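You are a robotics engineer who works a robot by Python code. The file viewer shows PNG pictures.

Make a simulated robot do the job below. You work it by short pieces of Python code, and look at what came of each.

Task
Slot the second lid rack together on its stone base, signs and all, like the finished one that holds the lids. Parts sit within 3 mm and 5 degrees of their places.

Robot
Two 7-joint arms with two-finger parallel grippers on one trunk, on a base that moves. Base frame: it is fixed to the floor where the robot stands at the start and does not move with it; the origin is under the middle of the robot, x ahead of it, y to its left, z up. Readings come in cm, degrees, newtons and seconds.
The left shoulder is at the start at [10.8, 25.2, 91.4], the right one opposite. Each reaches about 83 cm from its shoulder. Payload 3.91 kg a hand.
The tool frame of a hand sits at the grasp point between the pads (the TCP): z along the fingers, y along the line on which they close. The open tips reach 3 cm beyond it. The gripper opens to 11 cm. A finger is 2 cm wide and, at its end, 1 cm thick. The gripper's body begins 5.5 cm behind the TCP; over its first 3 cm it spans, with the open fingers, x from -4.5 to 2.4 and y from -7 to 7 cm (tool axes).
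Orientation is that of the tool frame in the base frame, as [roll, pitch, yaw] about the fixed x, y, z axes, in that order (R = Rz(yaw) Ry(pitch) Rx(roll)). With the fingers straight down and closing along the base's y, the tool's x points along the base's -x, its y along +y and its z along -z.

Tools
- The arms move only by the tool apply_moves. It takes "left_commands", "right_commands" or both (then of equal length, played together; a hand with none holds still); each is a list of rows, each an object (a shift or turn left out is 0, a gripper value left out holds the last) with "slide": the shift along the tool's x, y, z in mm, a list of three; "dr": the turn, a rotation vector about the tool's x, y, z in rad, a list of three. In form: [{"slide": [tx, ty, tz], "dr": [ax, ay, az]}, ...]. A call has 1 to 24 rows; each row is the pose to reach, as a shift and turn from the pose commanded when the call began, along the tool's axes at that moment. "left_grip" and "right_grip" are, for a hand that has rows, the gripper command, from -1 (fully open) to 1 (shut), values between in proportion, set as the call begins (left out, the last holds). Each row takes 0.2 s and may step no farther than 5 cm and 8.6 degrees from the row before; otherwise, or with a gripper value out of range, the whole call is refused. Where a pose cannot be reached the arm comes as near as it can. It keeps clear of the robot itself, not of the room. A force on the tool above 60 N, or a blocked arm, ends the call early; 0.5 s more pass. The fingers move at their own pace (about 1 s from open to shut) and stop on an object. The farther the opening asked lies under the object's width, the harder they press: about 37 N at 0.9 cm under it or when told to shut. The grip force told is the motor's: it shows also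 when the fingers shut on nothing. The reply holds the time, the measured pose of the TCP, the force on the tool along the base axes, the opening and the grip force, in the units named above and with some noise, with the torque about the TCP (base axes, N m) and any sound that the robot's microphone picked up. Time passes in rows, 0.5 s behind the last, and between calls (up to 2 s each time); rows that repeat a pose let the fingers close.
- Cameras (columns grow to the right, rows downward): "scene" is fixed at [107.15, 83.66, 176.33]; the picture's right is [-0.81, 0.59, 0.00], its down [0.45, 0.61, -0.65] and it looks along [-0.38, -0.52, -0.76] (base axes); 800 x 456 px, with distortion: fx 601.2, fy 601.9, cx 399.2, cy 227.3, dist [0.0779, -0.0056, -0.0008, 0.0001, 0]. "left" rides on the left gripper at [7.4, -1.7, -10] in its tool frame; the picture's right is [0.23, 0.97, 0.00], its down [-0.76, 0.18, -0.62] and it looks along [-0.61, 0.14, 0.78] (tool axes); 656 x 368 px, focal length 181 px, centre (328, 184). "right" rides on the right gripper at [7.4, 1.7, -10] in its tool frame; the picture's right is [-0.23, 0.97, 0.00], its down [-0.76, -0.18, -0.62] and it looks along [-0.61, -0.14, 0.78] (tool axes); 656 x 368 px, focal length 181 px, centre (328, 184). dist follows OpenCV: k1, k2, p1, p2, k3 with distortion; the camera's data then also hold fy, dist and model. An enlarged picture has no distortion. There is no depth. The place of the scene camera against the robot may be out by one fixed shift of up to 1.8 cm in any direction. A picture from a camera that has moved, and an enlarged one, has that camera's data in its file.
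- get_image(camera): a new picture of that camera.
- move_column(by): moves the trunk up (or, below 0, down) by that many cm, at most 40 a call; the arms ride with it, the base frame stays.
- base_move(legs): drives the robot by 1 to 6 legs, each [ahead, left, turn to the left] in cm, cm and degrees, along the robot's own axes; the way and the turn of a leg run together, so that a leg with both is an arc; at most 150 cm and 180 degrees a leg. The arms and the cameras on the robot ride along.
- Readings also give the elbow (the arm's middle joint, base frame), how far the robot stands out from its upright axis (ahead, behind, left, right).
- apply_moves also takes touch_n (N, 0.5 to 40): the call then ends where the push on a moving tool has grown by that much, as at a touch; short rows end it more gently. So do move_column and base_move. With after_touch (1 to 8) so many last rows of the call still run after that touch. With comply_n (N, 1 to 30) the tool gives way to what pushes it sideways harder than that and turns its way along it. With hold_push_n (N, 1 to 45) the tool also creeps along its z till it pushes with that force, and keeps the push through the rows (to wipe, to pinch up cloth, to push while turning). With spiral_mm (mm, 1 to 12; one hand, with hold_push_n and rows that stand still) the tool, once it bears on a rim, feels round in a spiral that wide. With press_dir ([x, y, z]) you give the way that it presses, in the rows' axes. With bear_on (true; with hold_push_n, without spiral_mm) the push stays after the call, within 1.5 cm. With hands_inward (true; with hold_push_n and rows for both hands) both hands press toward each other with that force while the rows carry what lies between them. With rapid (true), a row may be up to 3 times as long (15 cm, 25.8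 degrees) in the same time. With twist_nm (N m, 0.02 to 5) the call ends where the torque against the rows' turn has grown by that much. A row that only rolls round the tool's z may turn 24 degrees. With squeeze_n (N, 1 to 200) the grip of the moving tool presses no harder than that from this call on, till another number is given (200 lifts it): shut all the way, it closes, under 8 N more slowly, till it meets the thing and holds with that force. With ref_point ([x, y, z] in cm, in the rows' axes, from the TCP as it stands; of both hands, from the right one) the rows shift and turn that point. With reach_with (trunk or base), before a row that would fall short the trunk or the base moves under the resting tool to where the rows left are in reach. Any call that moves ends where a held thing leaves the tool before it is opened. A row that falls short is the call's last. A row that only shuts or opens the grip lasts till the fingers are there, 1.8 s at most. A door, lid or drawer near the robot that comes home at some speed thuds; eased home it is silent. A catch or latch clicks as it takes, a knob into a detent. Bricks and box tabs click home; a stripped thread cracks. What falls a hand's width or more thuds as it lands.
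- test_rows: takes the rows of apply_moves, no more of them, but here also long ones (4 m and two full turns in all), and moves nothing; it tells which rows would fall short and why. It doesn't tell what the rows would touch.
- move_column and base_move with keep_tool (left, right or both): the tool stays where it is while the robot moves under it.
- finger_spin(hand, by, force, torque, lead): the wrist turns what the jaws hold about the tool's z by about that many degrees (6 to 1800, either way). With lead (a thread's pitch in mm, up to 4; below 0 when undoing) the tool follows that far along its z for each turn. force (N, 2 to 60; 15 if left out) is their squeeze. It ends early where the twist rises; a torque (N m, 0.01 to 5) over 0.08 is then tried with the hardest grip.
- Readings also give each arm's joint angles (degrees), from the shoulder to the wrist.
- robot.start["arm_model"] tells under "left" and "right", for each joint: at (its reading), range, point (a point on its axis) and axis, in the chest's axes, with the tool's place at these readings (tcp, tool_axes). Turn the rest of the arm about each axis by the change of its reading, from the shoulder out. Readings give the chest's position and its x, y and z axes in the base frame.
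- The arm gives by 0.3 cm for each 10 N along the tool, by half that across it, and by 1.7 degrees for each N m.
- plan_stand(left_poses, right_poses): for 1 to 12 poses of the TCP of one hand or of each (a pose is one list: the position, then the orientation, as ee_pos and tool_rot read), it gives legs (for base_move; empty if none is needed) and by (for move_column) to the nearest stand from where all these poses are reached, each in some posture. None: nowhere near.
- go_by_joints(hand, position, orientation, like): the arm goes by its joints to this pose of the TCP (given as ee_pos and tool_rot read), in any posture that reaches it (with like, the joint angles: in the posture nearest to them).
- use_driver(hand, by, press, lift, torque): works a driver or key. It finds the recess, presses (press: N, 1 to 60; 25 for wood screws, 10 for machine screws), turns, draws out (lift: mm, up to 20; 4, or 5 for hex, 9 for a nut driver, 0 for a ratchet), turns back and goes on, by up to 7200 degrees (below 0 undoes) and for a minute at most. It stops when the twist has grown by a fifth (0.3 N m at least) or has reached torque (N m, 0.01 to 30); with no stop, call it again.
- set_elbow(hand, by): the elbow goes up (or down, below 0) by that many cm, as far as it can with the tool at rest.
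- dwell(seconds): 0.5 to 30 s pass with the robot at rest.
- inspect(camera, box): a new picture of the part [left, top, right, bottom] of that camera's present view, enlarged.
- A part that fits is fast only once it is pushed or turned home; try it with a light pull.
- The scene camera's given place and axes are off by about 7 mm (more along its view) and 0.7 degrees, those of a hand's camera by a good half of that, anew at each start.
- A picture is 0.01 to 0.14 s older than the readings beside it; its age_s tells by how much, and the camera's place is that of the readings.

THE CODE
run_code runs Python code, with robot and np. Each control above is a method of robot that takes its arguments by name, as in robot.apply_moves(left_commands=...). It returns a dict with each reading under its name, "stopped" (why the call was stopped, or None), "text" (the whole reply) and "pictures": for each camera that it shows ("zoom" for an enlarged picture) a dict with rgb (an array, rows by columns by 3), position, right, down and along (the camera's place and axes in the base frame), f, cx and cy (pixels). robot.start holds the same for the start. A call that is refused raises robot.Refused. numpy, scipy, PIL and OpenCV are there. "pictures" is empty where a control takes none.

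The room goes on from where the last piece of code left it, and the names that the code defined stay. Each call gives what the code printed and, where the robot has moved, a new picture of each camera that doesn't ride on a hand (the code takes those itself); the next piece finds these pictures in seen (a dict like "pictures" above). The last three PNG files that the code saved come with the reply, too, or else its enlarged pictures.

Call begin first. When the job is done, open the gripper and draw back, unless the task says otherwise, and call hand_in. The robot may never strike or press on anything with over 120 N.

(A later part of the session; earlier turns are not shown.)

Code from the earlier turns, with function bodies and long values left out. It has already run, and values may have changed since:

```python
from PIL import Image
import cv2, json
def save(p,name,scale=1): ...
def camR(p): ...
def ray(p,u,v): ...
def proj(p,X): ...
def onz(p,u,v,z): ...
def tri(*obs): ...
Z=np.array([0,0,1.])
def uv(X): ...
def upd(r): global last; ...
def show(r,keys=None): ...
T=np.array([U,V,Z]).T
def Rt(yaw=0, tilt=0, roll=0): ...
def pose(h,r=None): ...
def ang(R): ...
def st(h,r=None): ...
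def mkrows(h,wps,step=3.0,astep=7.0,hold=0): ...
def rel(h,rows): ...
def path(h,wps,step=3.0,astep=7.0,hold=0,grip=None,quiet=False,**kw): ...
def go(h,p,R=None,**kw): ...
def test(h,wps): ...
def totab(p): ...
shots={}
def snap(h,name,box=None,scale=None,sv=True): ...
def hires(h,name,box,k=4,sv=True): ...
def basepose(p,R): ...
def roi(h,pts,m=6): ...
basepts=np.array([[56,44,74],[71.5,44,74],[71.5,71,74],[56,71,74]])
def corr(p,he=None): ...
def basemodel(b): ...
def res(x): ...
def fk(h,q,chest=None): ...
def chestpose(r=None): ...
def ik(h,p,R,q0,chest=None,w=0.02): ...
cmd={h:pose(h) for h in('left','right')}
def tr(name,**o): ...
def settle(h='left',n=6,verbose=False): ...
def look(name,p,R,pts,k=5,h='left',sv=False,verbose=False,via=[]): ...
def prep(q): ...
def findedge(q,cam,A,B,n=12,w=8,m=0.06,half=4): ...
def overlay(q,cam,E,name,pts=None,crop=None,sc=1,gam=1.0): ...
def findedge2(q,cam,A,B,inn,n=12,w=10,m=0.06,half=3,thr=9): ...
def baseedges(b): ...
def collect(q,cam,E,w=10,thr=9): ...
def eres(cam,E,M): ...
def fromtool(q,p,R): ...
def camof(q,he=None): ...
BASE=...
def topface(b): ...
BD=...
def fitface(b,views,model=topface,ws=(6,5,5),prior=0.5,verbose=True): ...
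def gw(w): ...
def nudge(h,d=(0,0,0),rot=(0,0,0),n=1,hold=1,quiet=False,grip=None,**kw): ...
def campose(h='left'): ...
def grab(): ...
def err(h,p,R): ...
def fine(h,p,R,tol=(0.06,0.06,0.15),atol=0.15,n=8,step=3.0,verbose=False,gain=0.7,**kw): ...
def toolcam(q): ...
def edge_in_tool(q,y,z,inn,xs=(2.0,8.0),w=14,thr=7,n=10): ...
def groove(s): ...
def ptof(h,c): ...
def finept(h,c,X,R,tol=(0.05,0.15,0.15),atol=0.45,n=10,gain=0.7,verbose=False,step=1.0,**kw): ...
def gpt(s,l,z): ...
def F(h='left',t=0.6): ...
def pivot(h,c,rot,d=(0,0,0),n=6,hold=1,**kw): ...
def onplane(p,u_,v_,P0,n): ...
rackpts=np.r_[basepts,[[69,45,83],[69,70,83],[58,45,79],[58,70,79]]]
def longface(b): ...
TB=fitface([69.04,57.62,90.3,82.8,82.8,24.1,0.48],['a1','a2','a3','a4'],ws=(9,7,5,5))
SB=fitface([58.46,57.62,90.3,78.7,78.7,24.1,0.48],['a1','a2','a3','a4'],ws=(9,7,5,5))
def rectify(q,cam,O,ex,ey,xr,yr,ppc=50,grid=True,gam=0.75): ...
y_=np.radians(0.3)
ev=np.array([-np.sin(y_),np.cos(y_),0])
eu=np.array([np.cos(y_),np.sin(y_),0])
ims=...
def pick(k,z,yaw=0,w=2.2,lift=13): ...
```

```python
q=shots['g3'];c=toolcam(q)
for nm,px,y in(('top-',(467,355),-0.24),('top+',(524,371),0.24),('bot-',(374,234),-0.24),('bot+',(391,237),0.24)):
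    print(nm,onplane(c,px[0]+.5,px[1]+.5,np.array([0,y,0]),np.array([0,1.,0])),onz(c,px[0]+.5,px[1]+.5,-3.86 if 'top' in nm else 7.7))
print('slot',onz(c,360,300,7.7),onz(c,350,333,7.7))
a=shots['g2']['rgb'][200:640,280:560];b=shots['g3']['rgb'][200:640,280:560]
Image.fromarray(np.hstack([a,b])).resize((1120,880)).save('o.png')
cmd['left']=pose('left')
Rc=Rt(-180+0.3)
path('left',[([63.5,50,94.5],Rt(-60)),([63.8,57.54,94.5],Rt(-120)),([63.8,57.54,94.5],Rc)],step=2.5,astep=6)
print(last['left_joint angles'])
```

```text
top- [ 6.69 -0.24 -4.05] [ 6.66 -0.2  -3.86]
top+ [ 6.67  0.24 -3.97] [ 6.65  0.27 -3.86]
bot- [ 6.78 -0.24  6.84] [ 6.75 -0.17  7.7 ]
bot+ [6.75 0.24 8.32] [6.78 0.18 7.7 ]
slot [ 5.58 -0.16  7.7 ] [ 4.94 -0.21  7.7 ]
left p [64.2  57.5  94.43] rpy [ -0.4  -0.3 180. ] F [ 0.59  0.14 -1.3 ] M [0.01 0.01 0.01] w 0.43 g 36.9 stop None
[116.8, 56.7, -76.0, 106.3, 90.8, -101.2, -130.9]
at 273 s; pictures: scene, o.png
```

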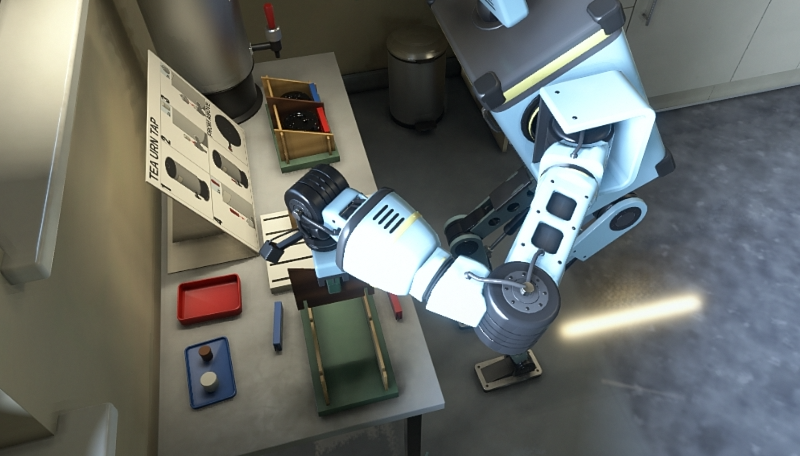

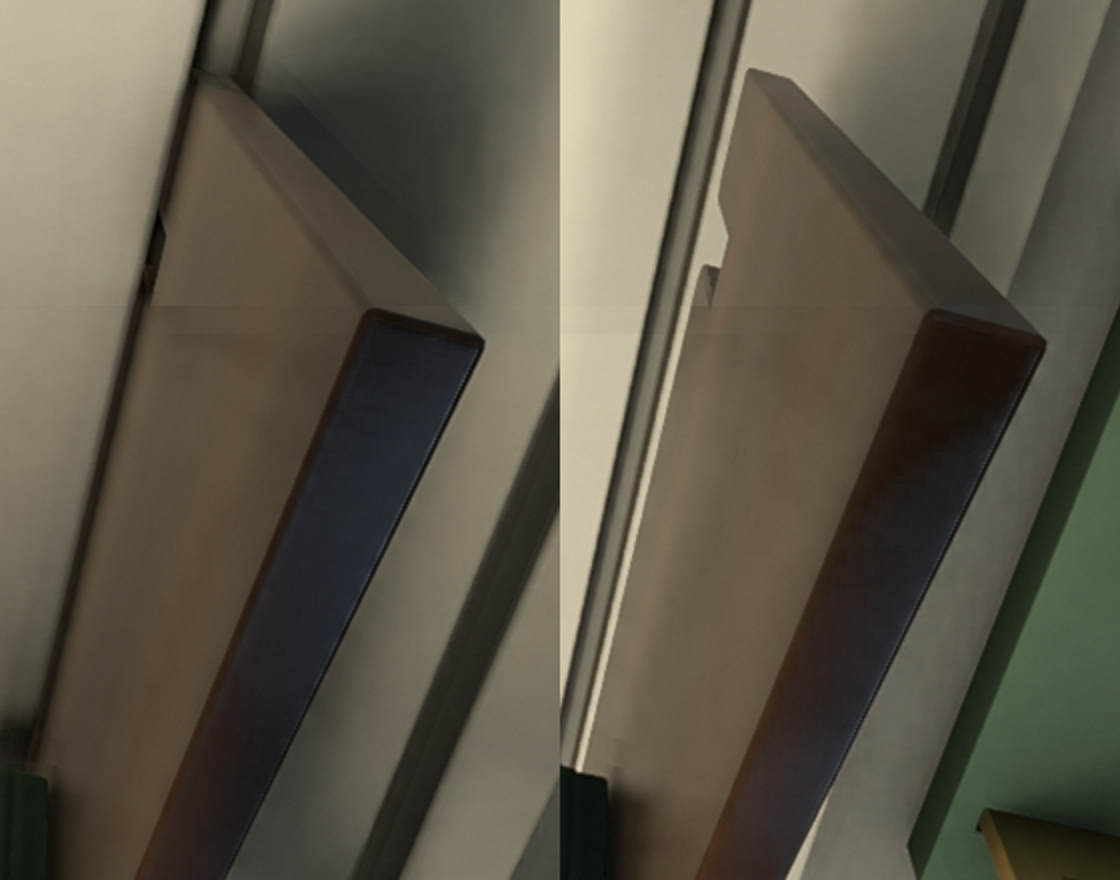

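```python
C=np.array([0,0.02,7.7])
def slotpt(k,z): return np.array([63.79,57.54,z])+ev*10.56*k
finept('left',C,slotpt(0,83.3),Rc,tol=(0.07,0.07,0.2),atol=0.35,verbose=True)
q=hires('left','p1',[290,20,410,180],6)
z=hires('scene','sz',[285,265,400,370],6)
```

```text
err [-0.37  0.01 -3.43] [-0.4 -0.3  0.3]
  err [ 0.14 -0.15  0.07] [ 0.4  0.1 -0.2]
  err [ 0.06 -0.17 -0.06] [ 0.4  0.1 -0.3]
  err [ 0.09  0.08 -0.04] [-0.2  0.2  0.3]
  err [-0.14  0.2   0.08] [-0.2  0.2 -0.4]
  err [-0.02 -0.24 -0.08] [-0.1  0.2  0.2]
  err [ 0.11  0.22 -0.08] [-0.1  0.2  0.2]
  err [0.02 0.14 0.09] [-0.1  0.1  0.2]
  err [-0.11 -0.05  0.1 ] [-0.1  0.2  0.2]
  err [-0.12 -0.06 -0.06] [-0.1  0.1  0.2]
pt [63.74 57.49 83.44] err [ 0.05  0.05 -0.14] | left p [63.72 57.5  91.14] rpy [  -0.1    0.2 -179.9] F [ 0.44  0.51 -0.2 ] M [-0.02 -0.04  0.01] w 0.43 g 37.3 stop None
at 279 s; pictures: scene, p1.png, sz.png
```

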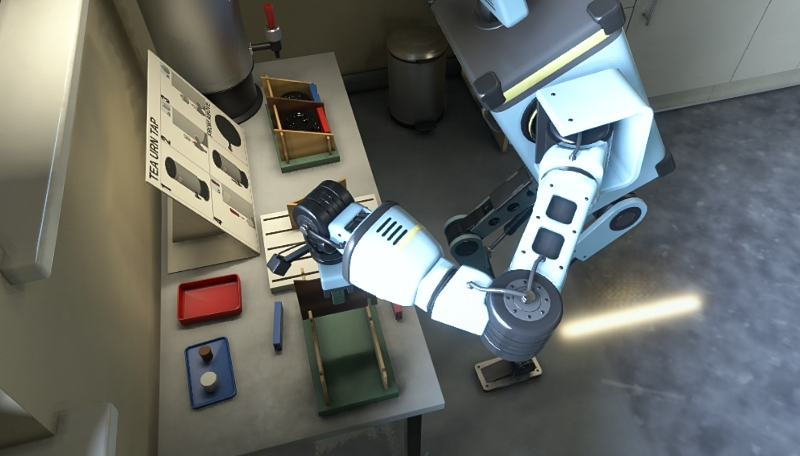

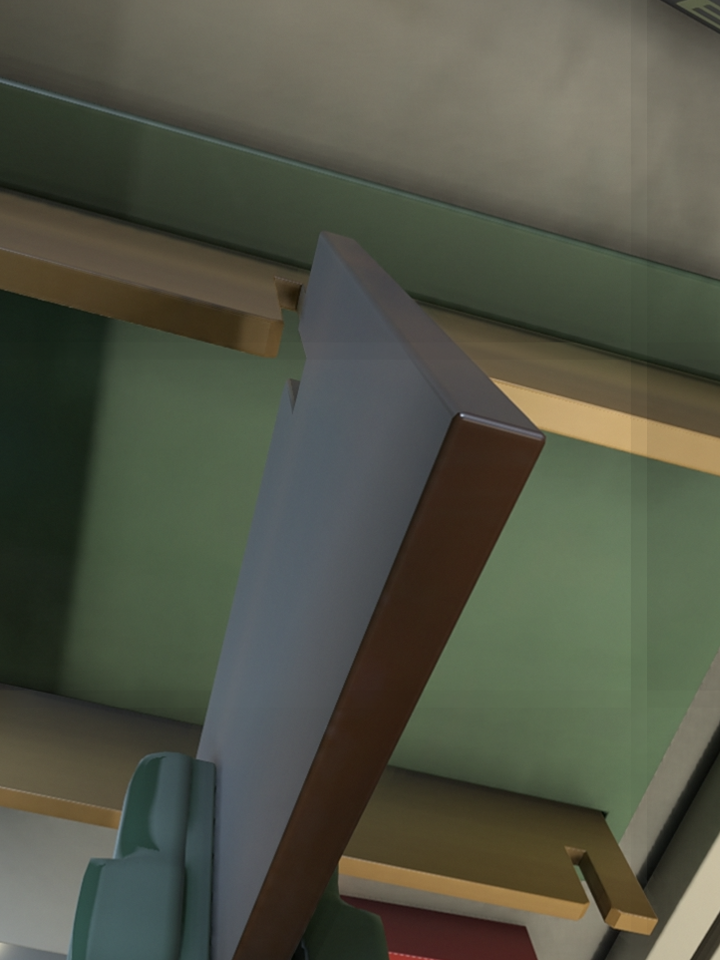

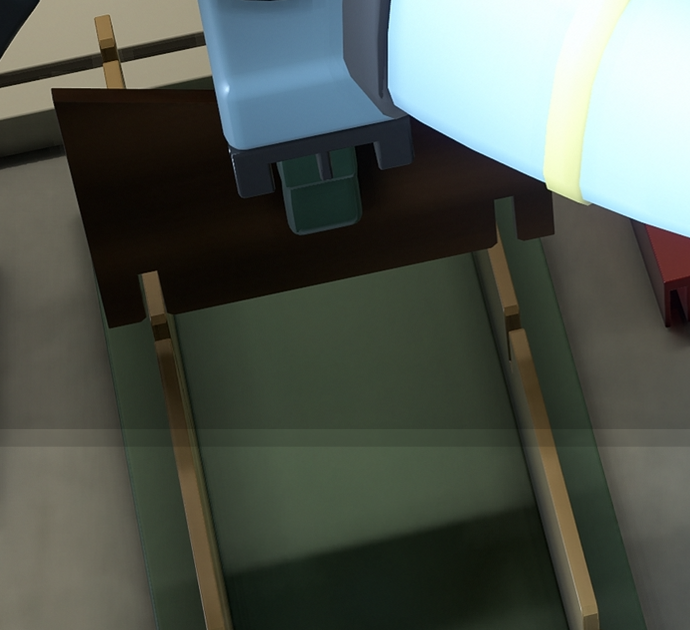

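```python
def lower(C,tgt,zs,tn=4,R=None):
    for z in zs:
        X=ptof('left',C);f=T.T@np.array(last['left_contact_force'])
        d=np.array([np.clip((tgt[0]-X[0])*0.6,-.1,.1),np.clip((tgt[1]-X[1])*0.6,-.1,.1),z-X[2]])
        r=nudge('left',d,n=max(2,int(abs(d[2])/0.15)),hold=2,touch_n=tn,quiet=True)
        print(ptof('left',C),end=' | ');st('left')
        if r['stopped']: return False
    return True
lower(C,slotpt(0,0),[82.2,80.9,79.6,78.3,77.0,75.6,74.4,73.4])
z=hires('scene','sz',[285,265,400,370],6)
```

```text
[63.68 57.64 81.93] | left p [63.65 57.65 89.63] rpy [  -0.1    0.2 -179.9] F [-0.42 -0.28 -1.1 ] M [-0.01 -0.01 -0.02] w 0.43 g 36.8 stop None
[63.84 57.59 81.01] | left p [63.82 57.6  88.71] rpy [  -0.1    0.2 -179.9] F [-0.12  0.28  0.1 ] M [ 0.01 -0.01 -0.01] w 0.43 g 36.7 stop None
[63.78 57.54 79.62] | left p [63.75 57.55 87.32] rpy [  -0.1    0.2 -179.9] F [-0.13  0.05  0.1 ] M [ 0.03 -0.02  0.03] w 0.43 g 37.0 stop None
[63.69 57.44 78.27] | left p [63.66 57.45 85.97] rpy [  -0.1    0.2 -179.9] F [-0.65  0.27 -0.3 ] M [ 0.01 -0.03  0.01] w 0.43 g 37.1 stop None
[63.76 57.62 77.04] | left p [63.74 57.63 84.74] rpy [  -0.1    0.2 -179.9] F [-0.75 -0.53 -0.7 ] M [0. 0. 0.] w 0.43 g 36.4 stop None
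[63.94 57.42 75.75] | left p [63.93 57.43 83.45] rpy [  -0.1    0.1 -179.9] F [-1.14  0.39 -0.5 ] M [ 0.02  0.02 -0.04] w 0.43 g 37.0 stop None
[63.74 57.62 74.25] | left p [63.73 57.63 81.95] rpy [  -0.1    0.1 -179.9] F [ 0.39 -0.16 -0.8 ] M [-0.01 -0.    0.04] w 0.43 g 37.3 stop None
[63.93 57.59 73.66] | left p [63.91 57.59 81.36] rpy [  -0.1    0.1 -179.9] F [-0.66 -0.49  0.4 ] M [0.06 0.07 0.02] w 0.43 g 37.1 stop stopped in row 6 (left hand): the force on the tool changed by as much as was asked; the commanded pose now lies on the row's line, as far along as the tool got
at 296 s; pictures: scene, sz.png
```

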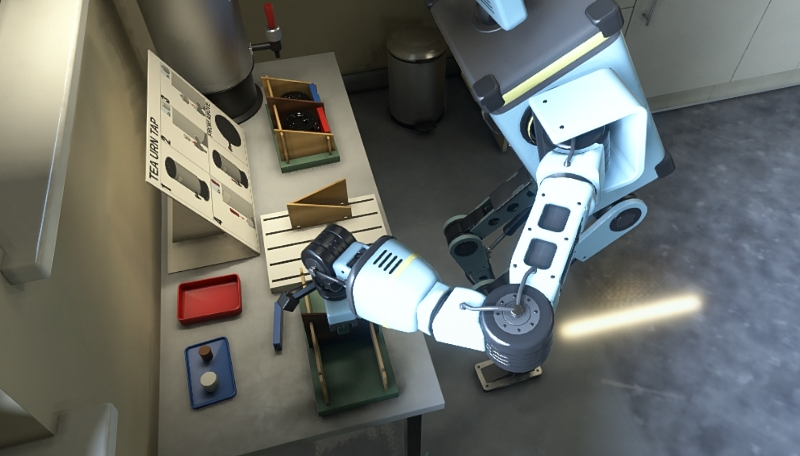

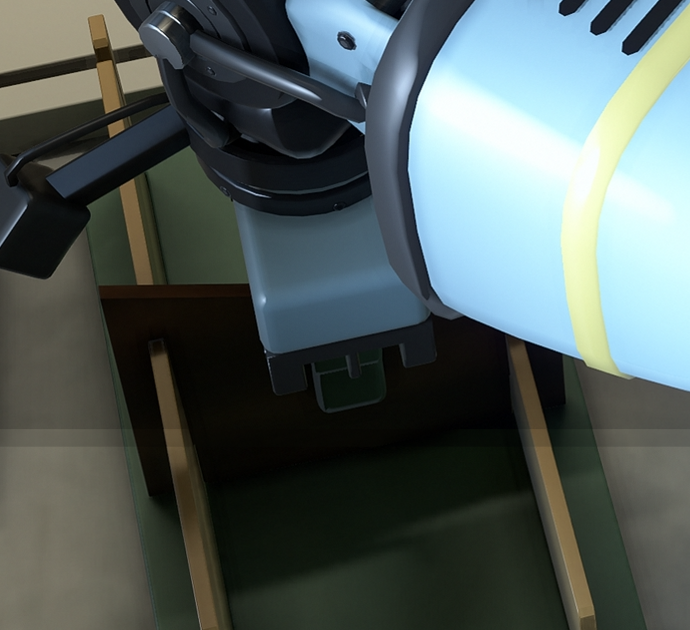

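```python
def seat(f=5,n=5):
    for i in range(n):
        r=nudge('left',(0,0,-0.12),hold=3)
        if r['left_contact_force'][2]>f: break
seat()
nudge('left',(0,0,0.15),hold=4,grip=gw(2.2))
nudge('left',(0,0,12),n=6)
path('left',[([63.5,50,94],Rt(-100)),([63.3,38,94],Rt(-20))],step=2.5,astep=7)
G=pick('E2',78.2,lift=14)
q=hires('left','g3',[250,0,450,240],4)
```

```text
left p [63.93 57.59 81.34] rpy [  -0.2    0.  -179.9] F [ 0.65 -0.27  2.7 ] M [ 0.02  0.13 -0.02] w 0.43 g 36.6 stop None
left p [63.93 57.58 81.33] rpy [ -0.2  -0.1 180. ] F [0.16 0.39 5.4 ] M [ 0.    0.2  -0.02] w 0.43 g 36.8 stop None
left p [63.95 57.53 81.2 ] rpy [ -0.2  -0.1 180. ] F [-0.55 -0.23 -0.1 ] M [-0.    0.01 -0.04] w 2.21 g 0.1 stop None
left p [63.97 57.55 93.32] rpy [ -0.2  -0.1 180. ] F [ 1.02 -0.12  0.  ] M [-0.01  0.01  0.02] w 2.21 g 0.2 stop None
left p [63.21 38.09 93.95] rpy [  0.2   0.2 -20.1] F [-0.77 -0.75  0.1 ] M [-0.01 -0.03  0.03] w 2.21 g 0.1 stop None
left p [63.4  27.45 87.45] rpy [-0.   0.2 -0.3] F [-0.18 -0.08  0.6 ] M [ 0.    0.02 -0.02] w 2.21 g 0.0 stop None
left p [63.15 27.58 78.26] rpy [-0.  -0.1 -0.1] F [-0.26  0.11  0.9 ] M [-0.03  0.01 -0.01] w 2.21 g 0.0 stop None
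left p [63.27 27.54 78.14] rpy [-0.1 -0.1 -0.1] F [ 0.76 -0.01  0.2 ] M [-0.01  0.01 -0.02] w 2.21 g 0.1 stop None
left p [63.28 27.55 78.14] rpy [0.  0.  0.6] F [ 0.05  0.13 -0.1 ] M [ 0.06  0.02 -0.06] w 0.39 g 36.7 stop None
left p [63.27 27.61 79.35] rpy [ 0.2 -0.   0.3] F [ 1.09  2.84 -1.6 ] M [ 0.17 -0.02 -0.08] w 0.39 g 37.3 stop None
left p [63.37 27.54 81.47] rpy [-0.1 -0.1  0.3] F [-0.18  0.68 -0.8 ] M [0.02 0.01 0.  ] w 0.39 g 36.7 stop None
left p [63.41 27.37 92.21] rpy [-0.1 -0.1  0.3] F [ 0.14  0.71 -0.4 ] M [ 0.01 -0.04 -0.02] w 0.39 g 37.1 stop None
at 320 s; pictures: scene, g3.png
```

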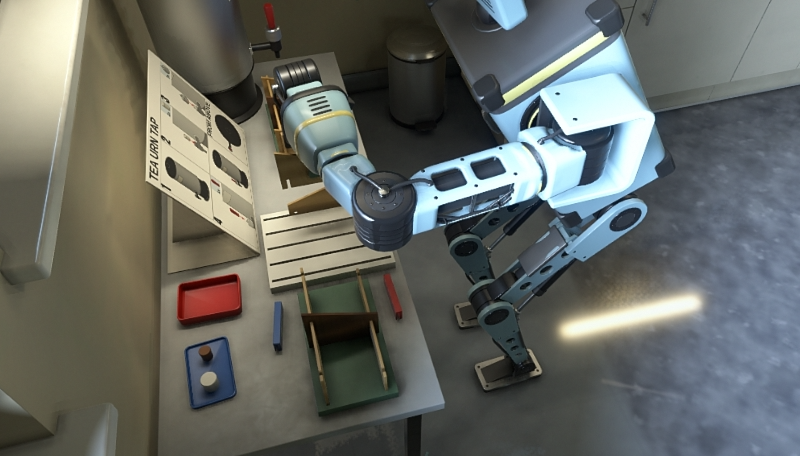

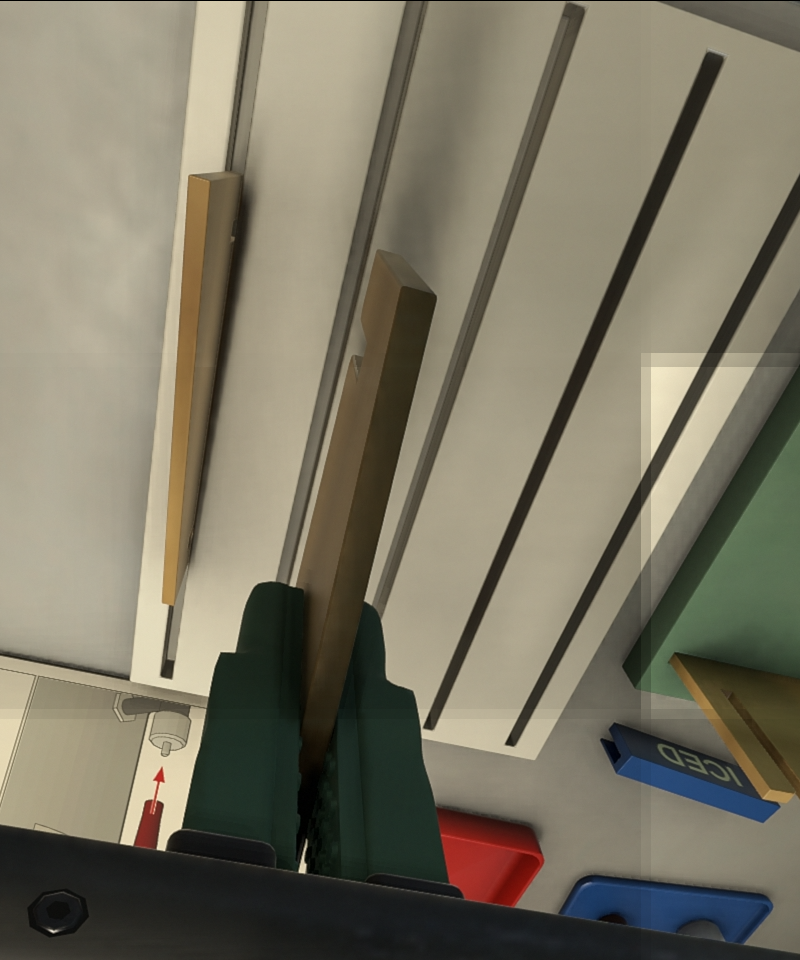

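```python
c=toolcam(shots['g3'])
print(onz(c,379.5,249.5,6.1),onz(c,397.5,254.5,6.1),onz(c,403,287,1.12),onz(c,437,295,1.12),'slot',onz(c,362,318,6.1),onz(c,354,355,6.1))
C=np.array([0,0.02,6.1]);Rc=Rt(0.3)
cmd['left']=pose('left')
go('left',slotpt(-1,92.2),Rc,step=2.5)
finept('left',C,slotpt(-1,83.3),Rc,tol=(0.08,0.08,0.2),atol=0.35)
q=hires('left','p1',[290,20,410,180],6)
z=hires('scene','sz',[280,230,400,340],6)
```

```text
[ 6.61 -0.15  6.1 ] [6.61 0.2  6.1 ] [ 6.56 -0.18  1.12] [6.57 0.29 1.12] slot [ 5.47 -0.17  6.1 ] [ 4.81 -0.15  6.1 ]
left p [63.78 47.46 92.29] rpy [0.1 0.1 0.5] F [-0.18 -0.08  0.1 ] M [0.01 0.02 0.  ] w 0.39 g 37.0 stop None
pt [63.9  46.96 83.32] err [-0.06  0.02 -0.02] | left p [63.92 46.93 89.42] rpy [0.1 0.2 0.5] F [ 0.56 -0.31 -1.4 ] M [ 0.03  0.02 -0.02] w 0.39 g 36.5 stop None
at 325 s; pictures: scene, p1.png, sz.png
```

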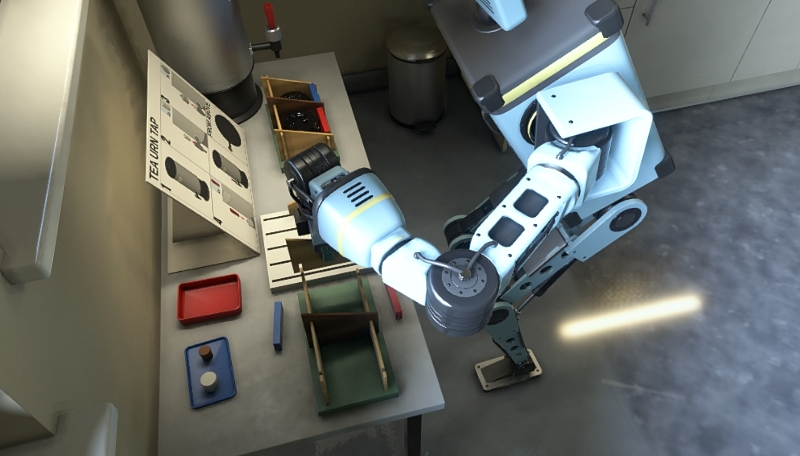

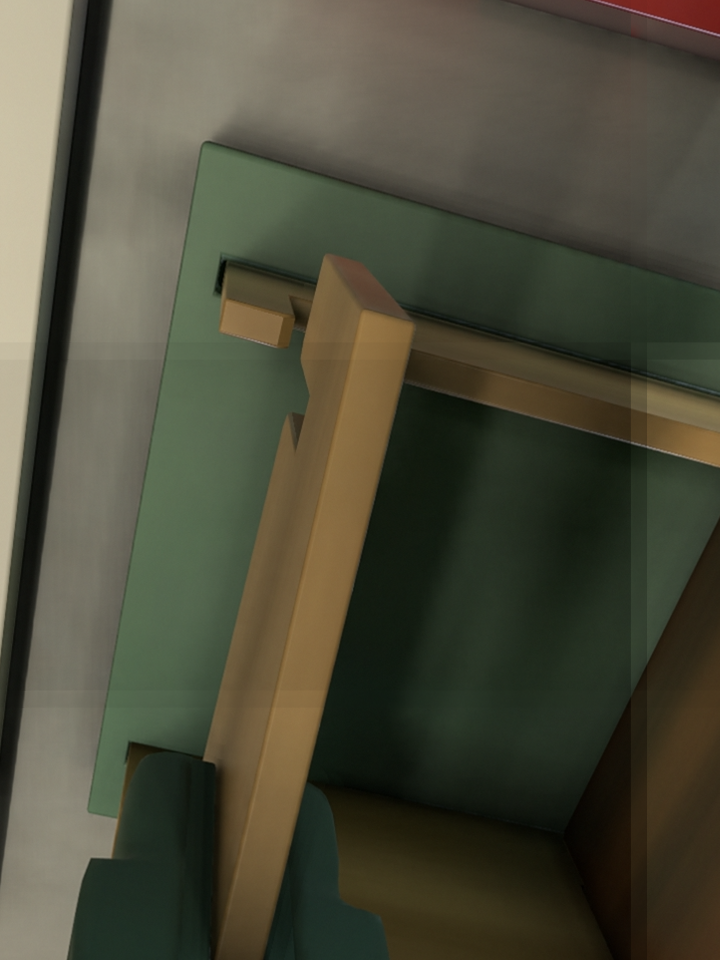

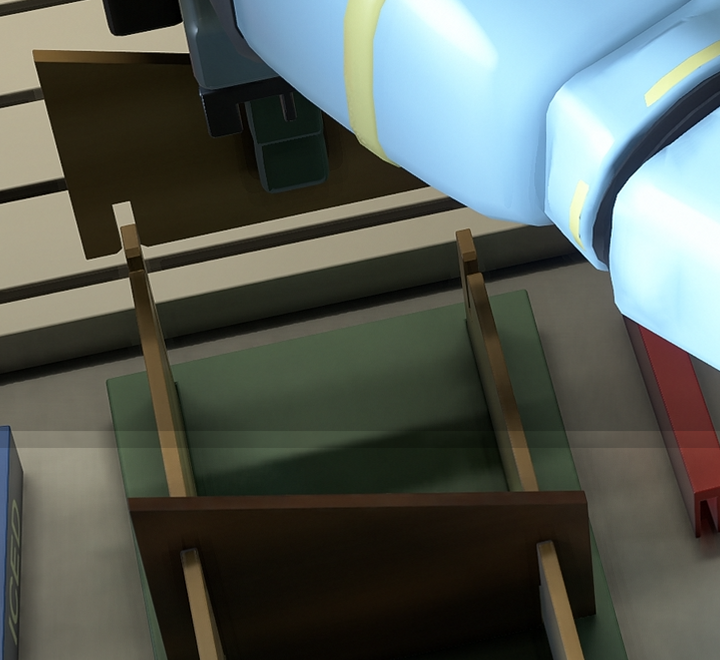

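```python
C=np.array([-0.14,0.02,6.1])
finept('left',C,slotpt(-1,83.3),Rc,tol=(0.08,0.08,0.2),atol=0.35)
ok=lower(C,slotpt(-1,0),[82.2,80.9,79.6,78.3,77.0,75.6,74.4,73.4])
z=hires('scene','sz',[280,230,400,340],6)
```

```text
pt [63.82 46.99 83.42] err [ 0.02 -0.01 -0.12] | left p [63.71 46.96 89.52] rpy [0.1 0.2 0.5] F [ 0.25 -0.87 -0.3 ] M [-0.01 -0.04 -0.04] w 0.39 g 37.2 stop None
[63.89 46.92 82.19] | left p [63.77 46.88 88.29] rpy [0.2 0.2 0.7] F [-0.69  1.66 -0.4 ] M [0.1  0.01 0.11] w 0.39 g 37.0 stop None
[63.89 47.01 80.95] | left p [63.77 46.98 87.05] rpy [0.  0.2 0.4] F [-0.33  1.05  0.6 ] M [-0.01  0.01  0.02] w 0.39 g 36.7 stop None
[63.75 47.03 79.45] | left p [63.62 46.99 85.55] rpy [0.2 0.1 0.7] F [ 0.24  1.51 -0.1 ] M [ 0.08 -0.02  0.12] w 0.39 g 37.2 stop None
[63.75 47.05 78.28] | left p [63.64 47.03 84.38] rpy [0.  0.3 0.6] F [-0.35  2.13  0.2 ] M [ 0.04 -0.02  0.04] w 0.39 g 36.5 stop None
[63.85 47.03 77.01] | left p [63.73 46.98 83.11] rpy [0.3 0.2 0.8] F [0.53 1.85 0.2 ] M [ 0.13 -0.07  0.15] w 0.39 g 36.7 stop None
[63.95 46.9  76.3 ] | left p [63.85 46.87 82.4 ] rpy [0.1 0.4 0.6] F [ 0.92  0.38 -0.5 ] M [0.03 0.03 0.09] w 0.39 g 37.2 stop stopped in row 7 (left hand): the force on the tool changed by as much as was asked; the commanded pose now lies on the row's line, as far along as the tool got
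at 339 s; pictures: scene, sz.png
```

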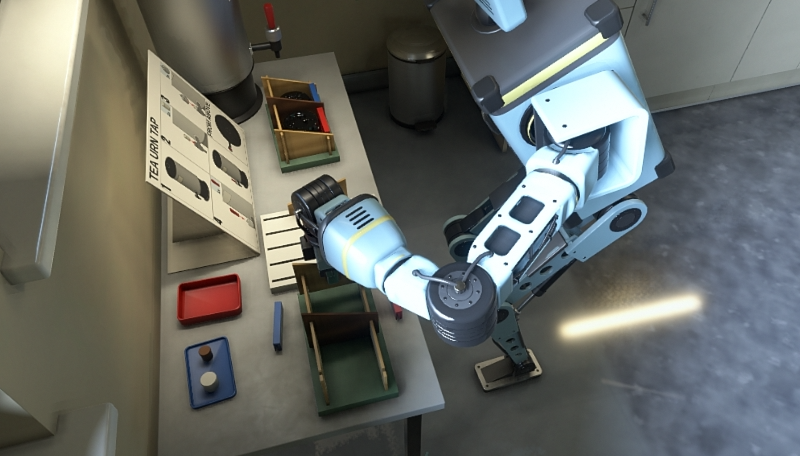

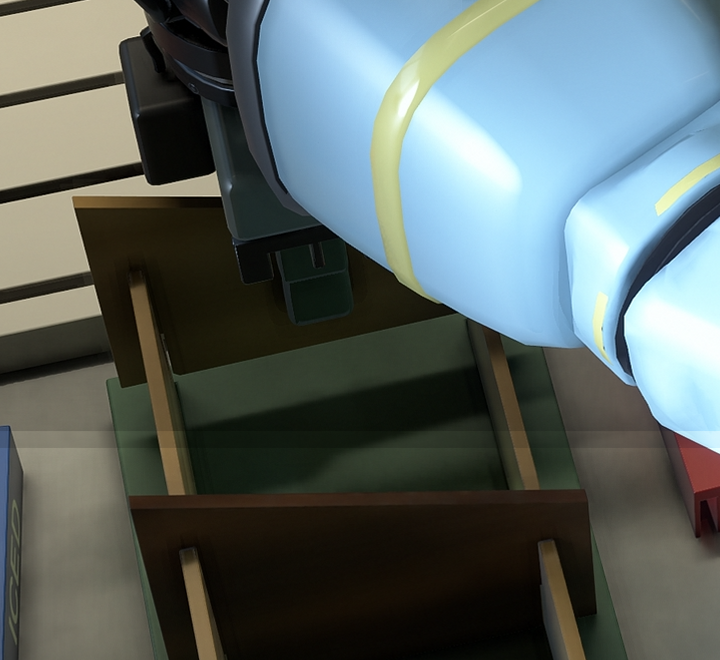

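```python
q=hires('left','p1',[290,20,410,140],6)
c=camof(q)
F()
```

```text
left p [63.83 46.85 82.45] rpy [0.1 0.4 0.7] F [-0.55  1.83 -1.4 ] M [ 0.04 -0.    0.1 ] w 0.39 g 36.6 stop None
at 340 s; pictures: scene, p1.png
```

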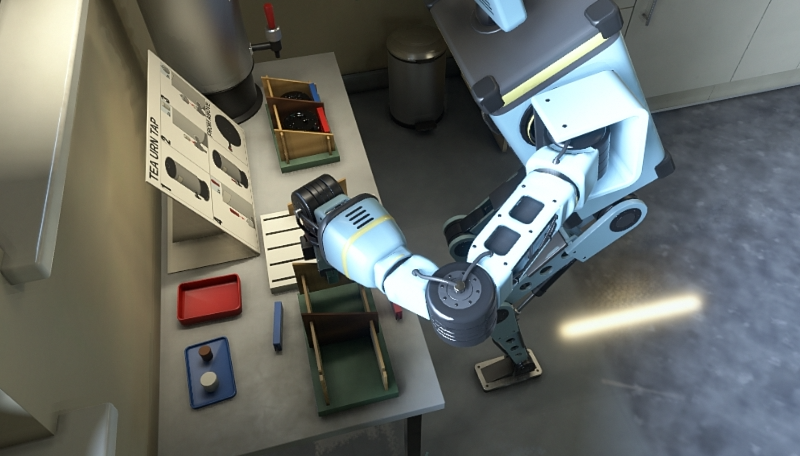

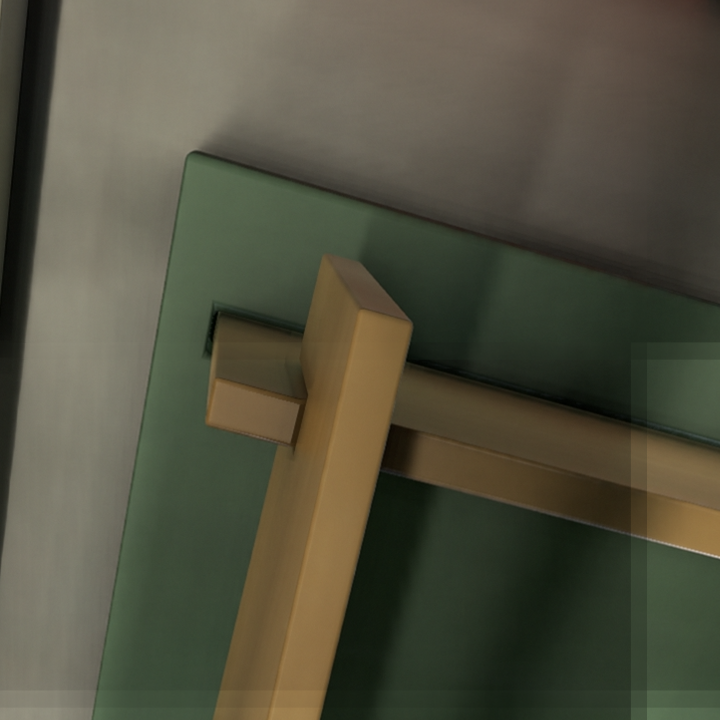

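```python
nudge('left',(-0.1,0.15,0.15),hold=3)
print(ptof('left',C))
ok=lower(C,slotpt(-1,0)+[0,0.08,0],[75.8,74.8,73.4],tn=5)
```

```text
left p [63.75 46.9  82.41] rpy [0.1 0.3 0.7] F [ 0.4  1.9 -1.4] M [0.05 0.01 0.04] w 0.39 g 36.8 stop None
[63.86 46.93 76.31]
[63.84 46.96 76.3 ] | left p [63.75 46.93 82.4 ] rpy [0.1 0.5 0.2] F [-0.05  1.17  2.6 ] M [-0.01  0.11 -0.04] w 0.39 g 37.5 stop None
[63.96 47.04 74.41] | left p [63.83 47.02 80.51] rpy [-0.   0.1  0.5] F [-0.95 -0.07 -0.9 ] M [-0.01  0.06  0.02] w 0.39 g 36.7 stop None
[63.72 47.08 73.68] | left p [63.57 47.04 79.78] rpy [ 0.1 -0.1  0.5] F [0.72 0.08 1.  ] M [ 0.01  0.   -0.02] w 0.39 g 37.5 stop stopped in row 8 (left hand): the force on the tool changed by as much as was asked; the commanded pose now lies on the row's line, as far along as the tool got
at 346 s; pictures: scene
```

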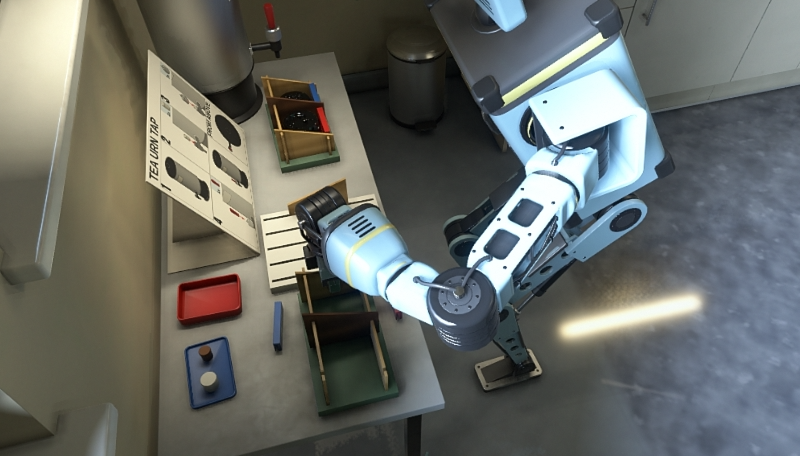

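```python
seat()
nudge('left',(0,0,0.15),hold=4,grip=gw(2.2))
nudge('left',(0,0,12),n=6)
G=pick('E1',78.2,lift=16)
q=hires('left','g3',[250,0,450,240],4)
```

```text
left p [63.57 47.05 79.78] rpy [ 0.1 -0.2  0.5] F [ 2.23 -0.15  4.9 ] M [ 0.    0.08 -0.03] w 0.39 g 37.1 stop None
left p [63.57 47.05 79.78] rpy [ 0.  -0.2  0.5] F [ 2.91 -0.74  4.2 ] M [-0.    0.03  0.  ] w 0.39 g 37.3 stop None
left p [63.57 47.04 79.78] rpy [ 0.1 -0.1  0.5] F [0.12 1.02 9.1 ] M [ 0.01  0.07 -0.01] w 0.39 g 36.9 stop None
left p [63.67 47.02 79.61] rpy [ 0.1 -0.1  0.5] F [-0.25 -0.43 -0.3 ] M [ 0.03  0.04 -0.01] w 2.21 g 0.1 stop None
left p [63.65 47.32 91.51] rpy [ 0.1 -0.1  0.5] F [ 0.06  0.89 -0.3 ] M [0.03 0.01 0.03] w 2.21 g 0.0 stop None
left p [63.22 23.13 87.7 ] rpy [-0.3  0.   0.1] F [-0.37 -0.15 -0.4 ] M [-0.01 -0.03  0.  ] w 2.21 g 0.0 stop None
left p [63.29 23.43 78.18] rpy [ 0.3  0.  -0.3] F [0.85 0.03 0.1 ] M [-0.02  0.01  0.  ] w 2.21 g 0.0 stop None
left p [63.27 23.16 78.18] rpy [-0.2  0.   0. ] F [-0.27 -0.65  0.6 ] M [-0.02 -0.01  0.01] w 2.21 g 0.1 stop None
left p [63.34 23.21 78.26] rpy [ 0.1 -0.1  0.2] F [-1.1  2.9  0.2] M [0.09 0.03 0.05] w 0.43 g 37.0 stop None
left p [63.23 23.32 79.3 ] rpy [0.1 0.2 0.2] F [ 0.52  2.92 -1.  ] M [ 0.13 -0.03  0.1 ] w 0.43 g 37.2 stop None
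left p [63.14 23.18 81.36] rpy [-0.2  0.   0. ] F [-0.5 -0.1 -0.5] M [0.01 0.07 0.05] w 0.43 g 37.2 stop None
left p [63.11 23.16 94.31] rpy [-0.2  0.   0. ] F [ 0.15  0.17 -1.2 ] M [-0.01  0.02 -0.01] w 0.43 g 36.6 stop None
at 367 s; pictures: scene, g3.png
```

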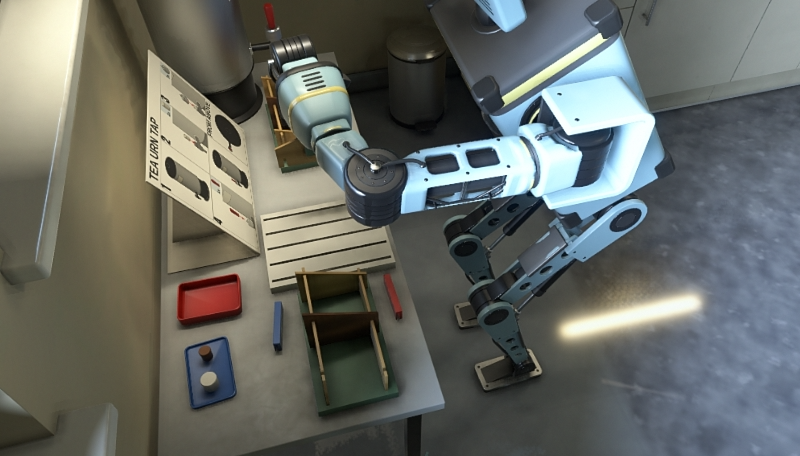

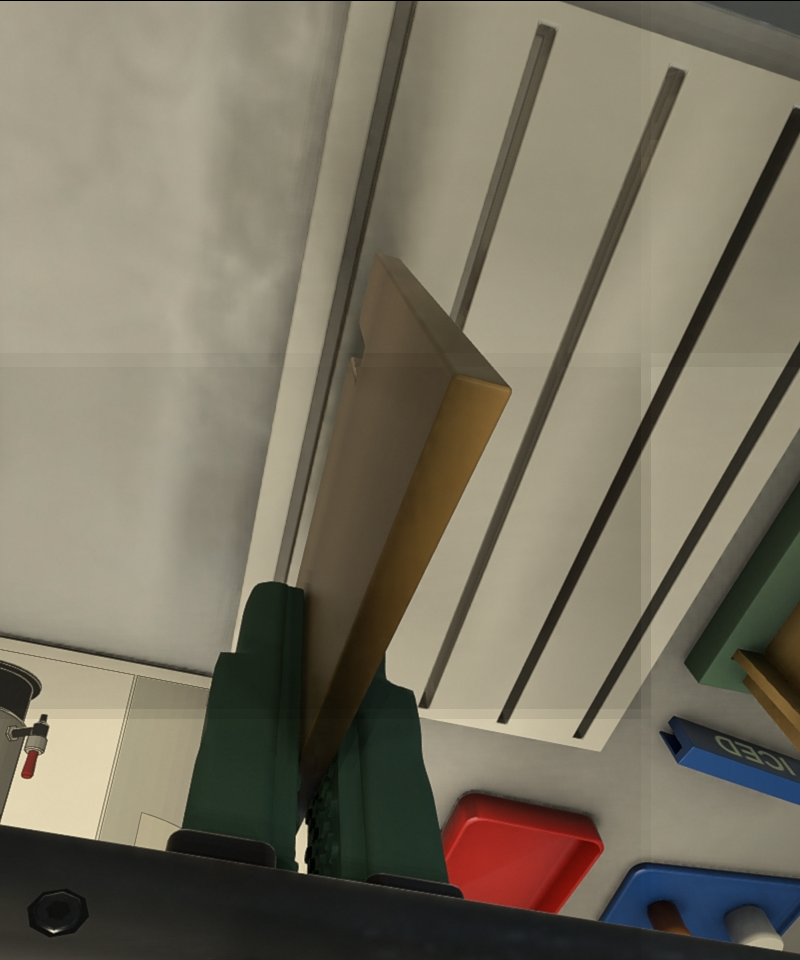

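```python
c=toolcam(shots['g3'])
print(onz(c,378.5,253.5,6.2),onz(c,399.5,258.5,6.2),onz(c,454,374,-3.71),onz(c,512,390,-3.71),'slot',onz(c,360,322,6.2),onz(c,352,358,6.2))
C=np.array([-0.17,0.02,6.2]);Rc=Rt(-180+0.4)
cmd['left']=pose('left')
path('left',[([63.5,40,95],Rt(-30)),([63.7,57,95],Rt(-110)),(slotpt(1,95),Rc)],step=2.5,astep=6)
print(last['left_joint angles'])
tg=slotpt(1,83.3)+[0,0.07,0]
finept('left',C,tg,Rc,tol=(0.08,0.08,0.2),atol=0.35)
q=hires('left','p1',[290,20,410,180],6)
z=hires('scene','sz',[290,310,410,420],6)
```

```text
[ 6.55 -0.14  6.2 ] [6.56 0.27 6.2 ] [ 6.49 -0.22 -3.71] [ 6.48  0.28 -3.71] slot [ 5.38 -0.18  6.2 ] [ 4.73 -0.17  6.2 ]
left p [63.95 68.06 94.86] rpy [   0.1   -0.4 -179.4] F [ 0.19 -0.46  0.  ] M [0.   0.02 0.  ] w 0.43 g 36.8 stop None
[116.0, 67.3, -72.6, 100.2, 90.4, -102.9, -147.1]
pt [63.72 68.19 83.38] err [ 0.02 -0.02 -0.08] | left p [63.87 68.22 89.58] rpy [   0.1    0.2 -179.9] F [ 0.34 -0.29 -0.7 ] M [0.04 0.02 0.02] w 0.43 g 37.1 stop None
at 376 s; pictures: scene, p1.png, sz.png
```

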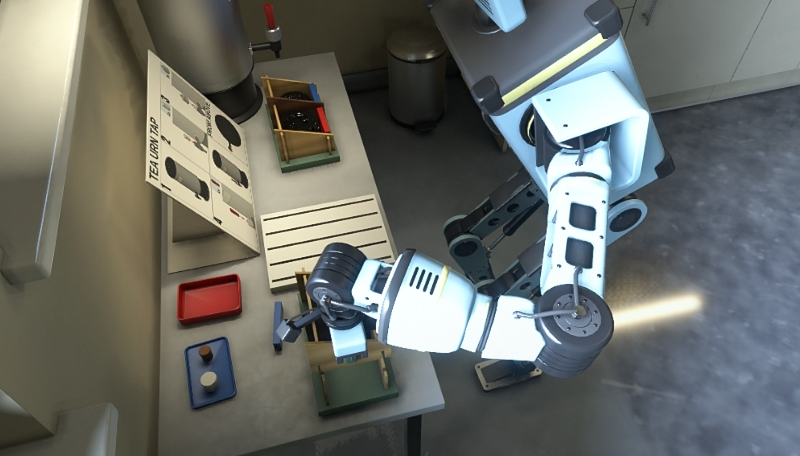

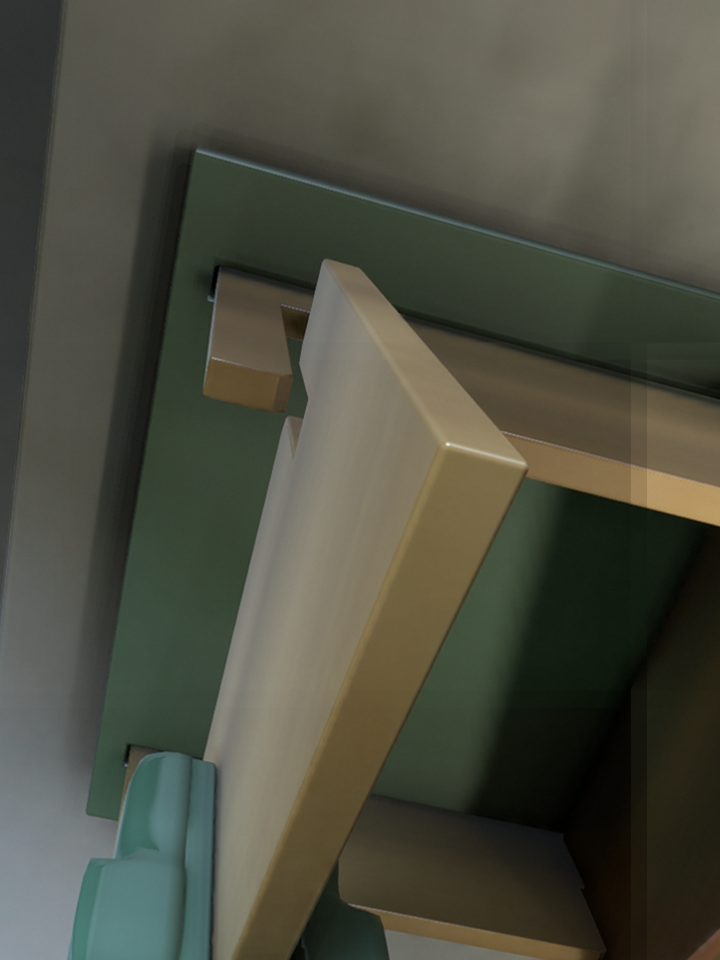

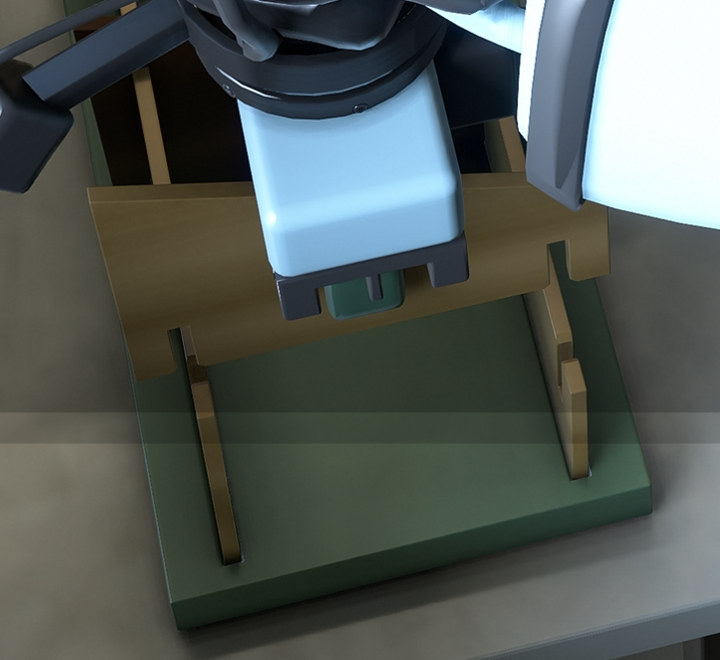

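```python
c=camof(shots['p1'])
print('T top',onz(c,213,358,82.83),onz(c,204,396,82.83),onz(c,280,374,82.83),onz(c,273,411,82.83))
print('slot',onz(c,301,365,83.38),onz(c,289,417,83.38),'end',onz(c,325,259,83.38),onz(c,358,267,83.38))
print('T foot',onz(c,220,266,73.8),'base',onz(c,197,150,73.8),basemodel(BASE)['BL'])
z=snap('scene','sz',box=[305,355,345,385])
```

```text
T top [68.99 69.51 82.83] [68.52 69.54 82.83] [69.01 68.58 82.83] [68.55 68.56 82.83]
slot [69.25 68.38 83.38] [68.62 68.38 83.38] end [70.44 68.4  83.38] [70.45 67.97 83.38]
T foot [69.33 69.54 73.8 ] base [71.02 70.37 73.8 ] [70.91 70.48 73.79]
at 376 s; pictures: sz.png
```

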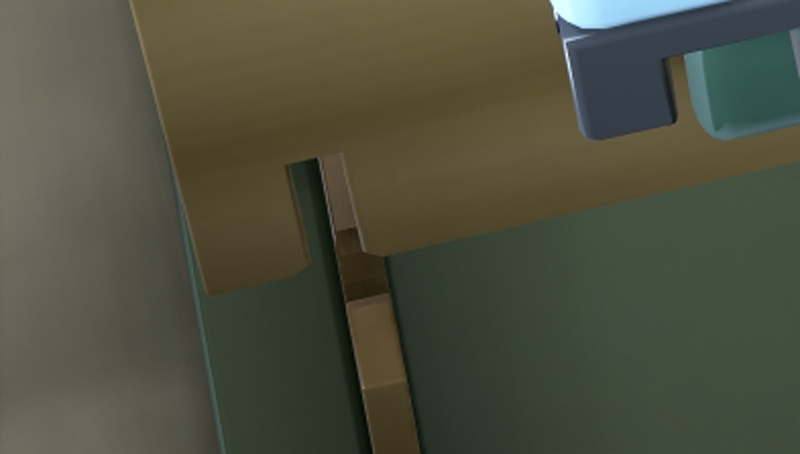

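```python
ok=lower(C,slotpt(1,0)+[0,0.02,0],[82.2,80.9,79.6,78.3,77.0,75.6,74.4,73.4],tn=4.5)
z=hires('scene','sz',[290,310,410,420],6)
```

```text
[63.64 68.2  82.23] | left p [63.79 68.25 88.43] rpy [  0.2   0.2 180. ] F [-1.06 -1.09 -0.1 ] M [-0.04 -0.04 -0.08] w 0.43 g 36.9 stop None
[63.68 68.16 80.89] | left p [63.82 68.19 87.09] rpy [   0.1    0.2 -179.9] F [-0.77 -0.75 -0.2 ] M [ 0.01  0.01 -0.02] w 0.43 g 36.8 stop None
[63.89 68.15 79.46] | left p [64.03 68.18 85.66] rpy [   0.1    0.2 -179.9] F [-0.02 -0.22 -0.9 ] M [ 0.01  0.03 -0.01] w 0.43 g 36.7 stop None
[63.67 68.2  78.28] | left p [63.82 68.23 84.48] rpy [   0.1    0.2 -179.9] F [ 0.31  0.56 -0.4 ] M [-0.01 -0.   -0.04] w 0.43 g 36.6 stop None
[63.77 68.09 77.06] | left p [63.92 68.12 83.26] rpy [   0.1    0.2 -179.9] F [ 0.37  0.15 -1.4 ] M [-0.04  0.05  0.03] w 0.43 g 37.2 stop None
[63.67 68.05 75.79] | left p [63.82 68.08 81.99] rpy [   0.1    0.2 -179.9] F [-0.12 -0.48  0.1 ] M [ 0.03 -0.04 -0.04] w 0.43 g 37.0 stop None
[63.72 68.05 74.32] | left p [63.87 68.08 80.52] rpy [   0.1    0.2 -179.9] F [-0.05 -0.13 -0.5 ] M [-0.02  0.    0.  ] w 0.43 g 36.8 stop None
[63.68 68.09 73.72] | left p [63.82 68.12 79.92] rpy [   0.1    0.2 -179.9] F [ 0.15 -0.37  0.3 ] M [-0.06  0.03 -0.01] w 0.43 g 37.4 stop stopped in row 7 (left hand): the force on the tool changed by as much as was asked; the commanded pose now lies on the row's line, as far along as the tool got
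at 393 s; pictures: scene, sz.png
```

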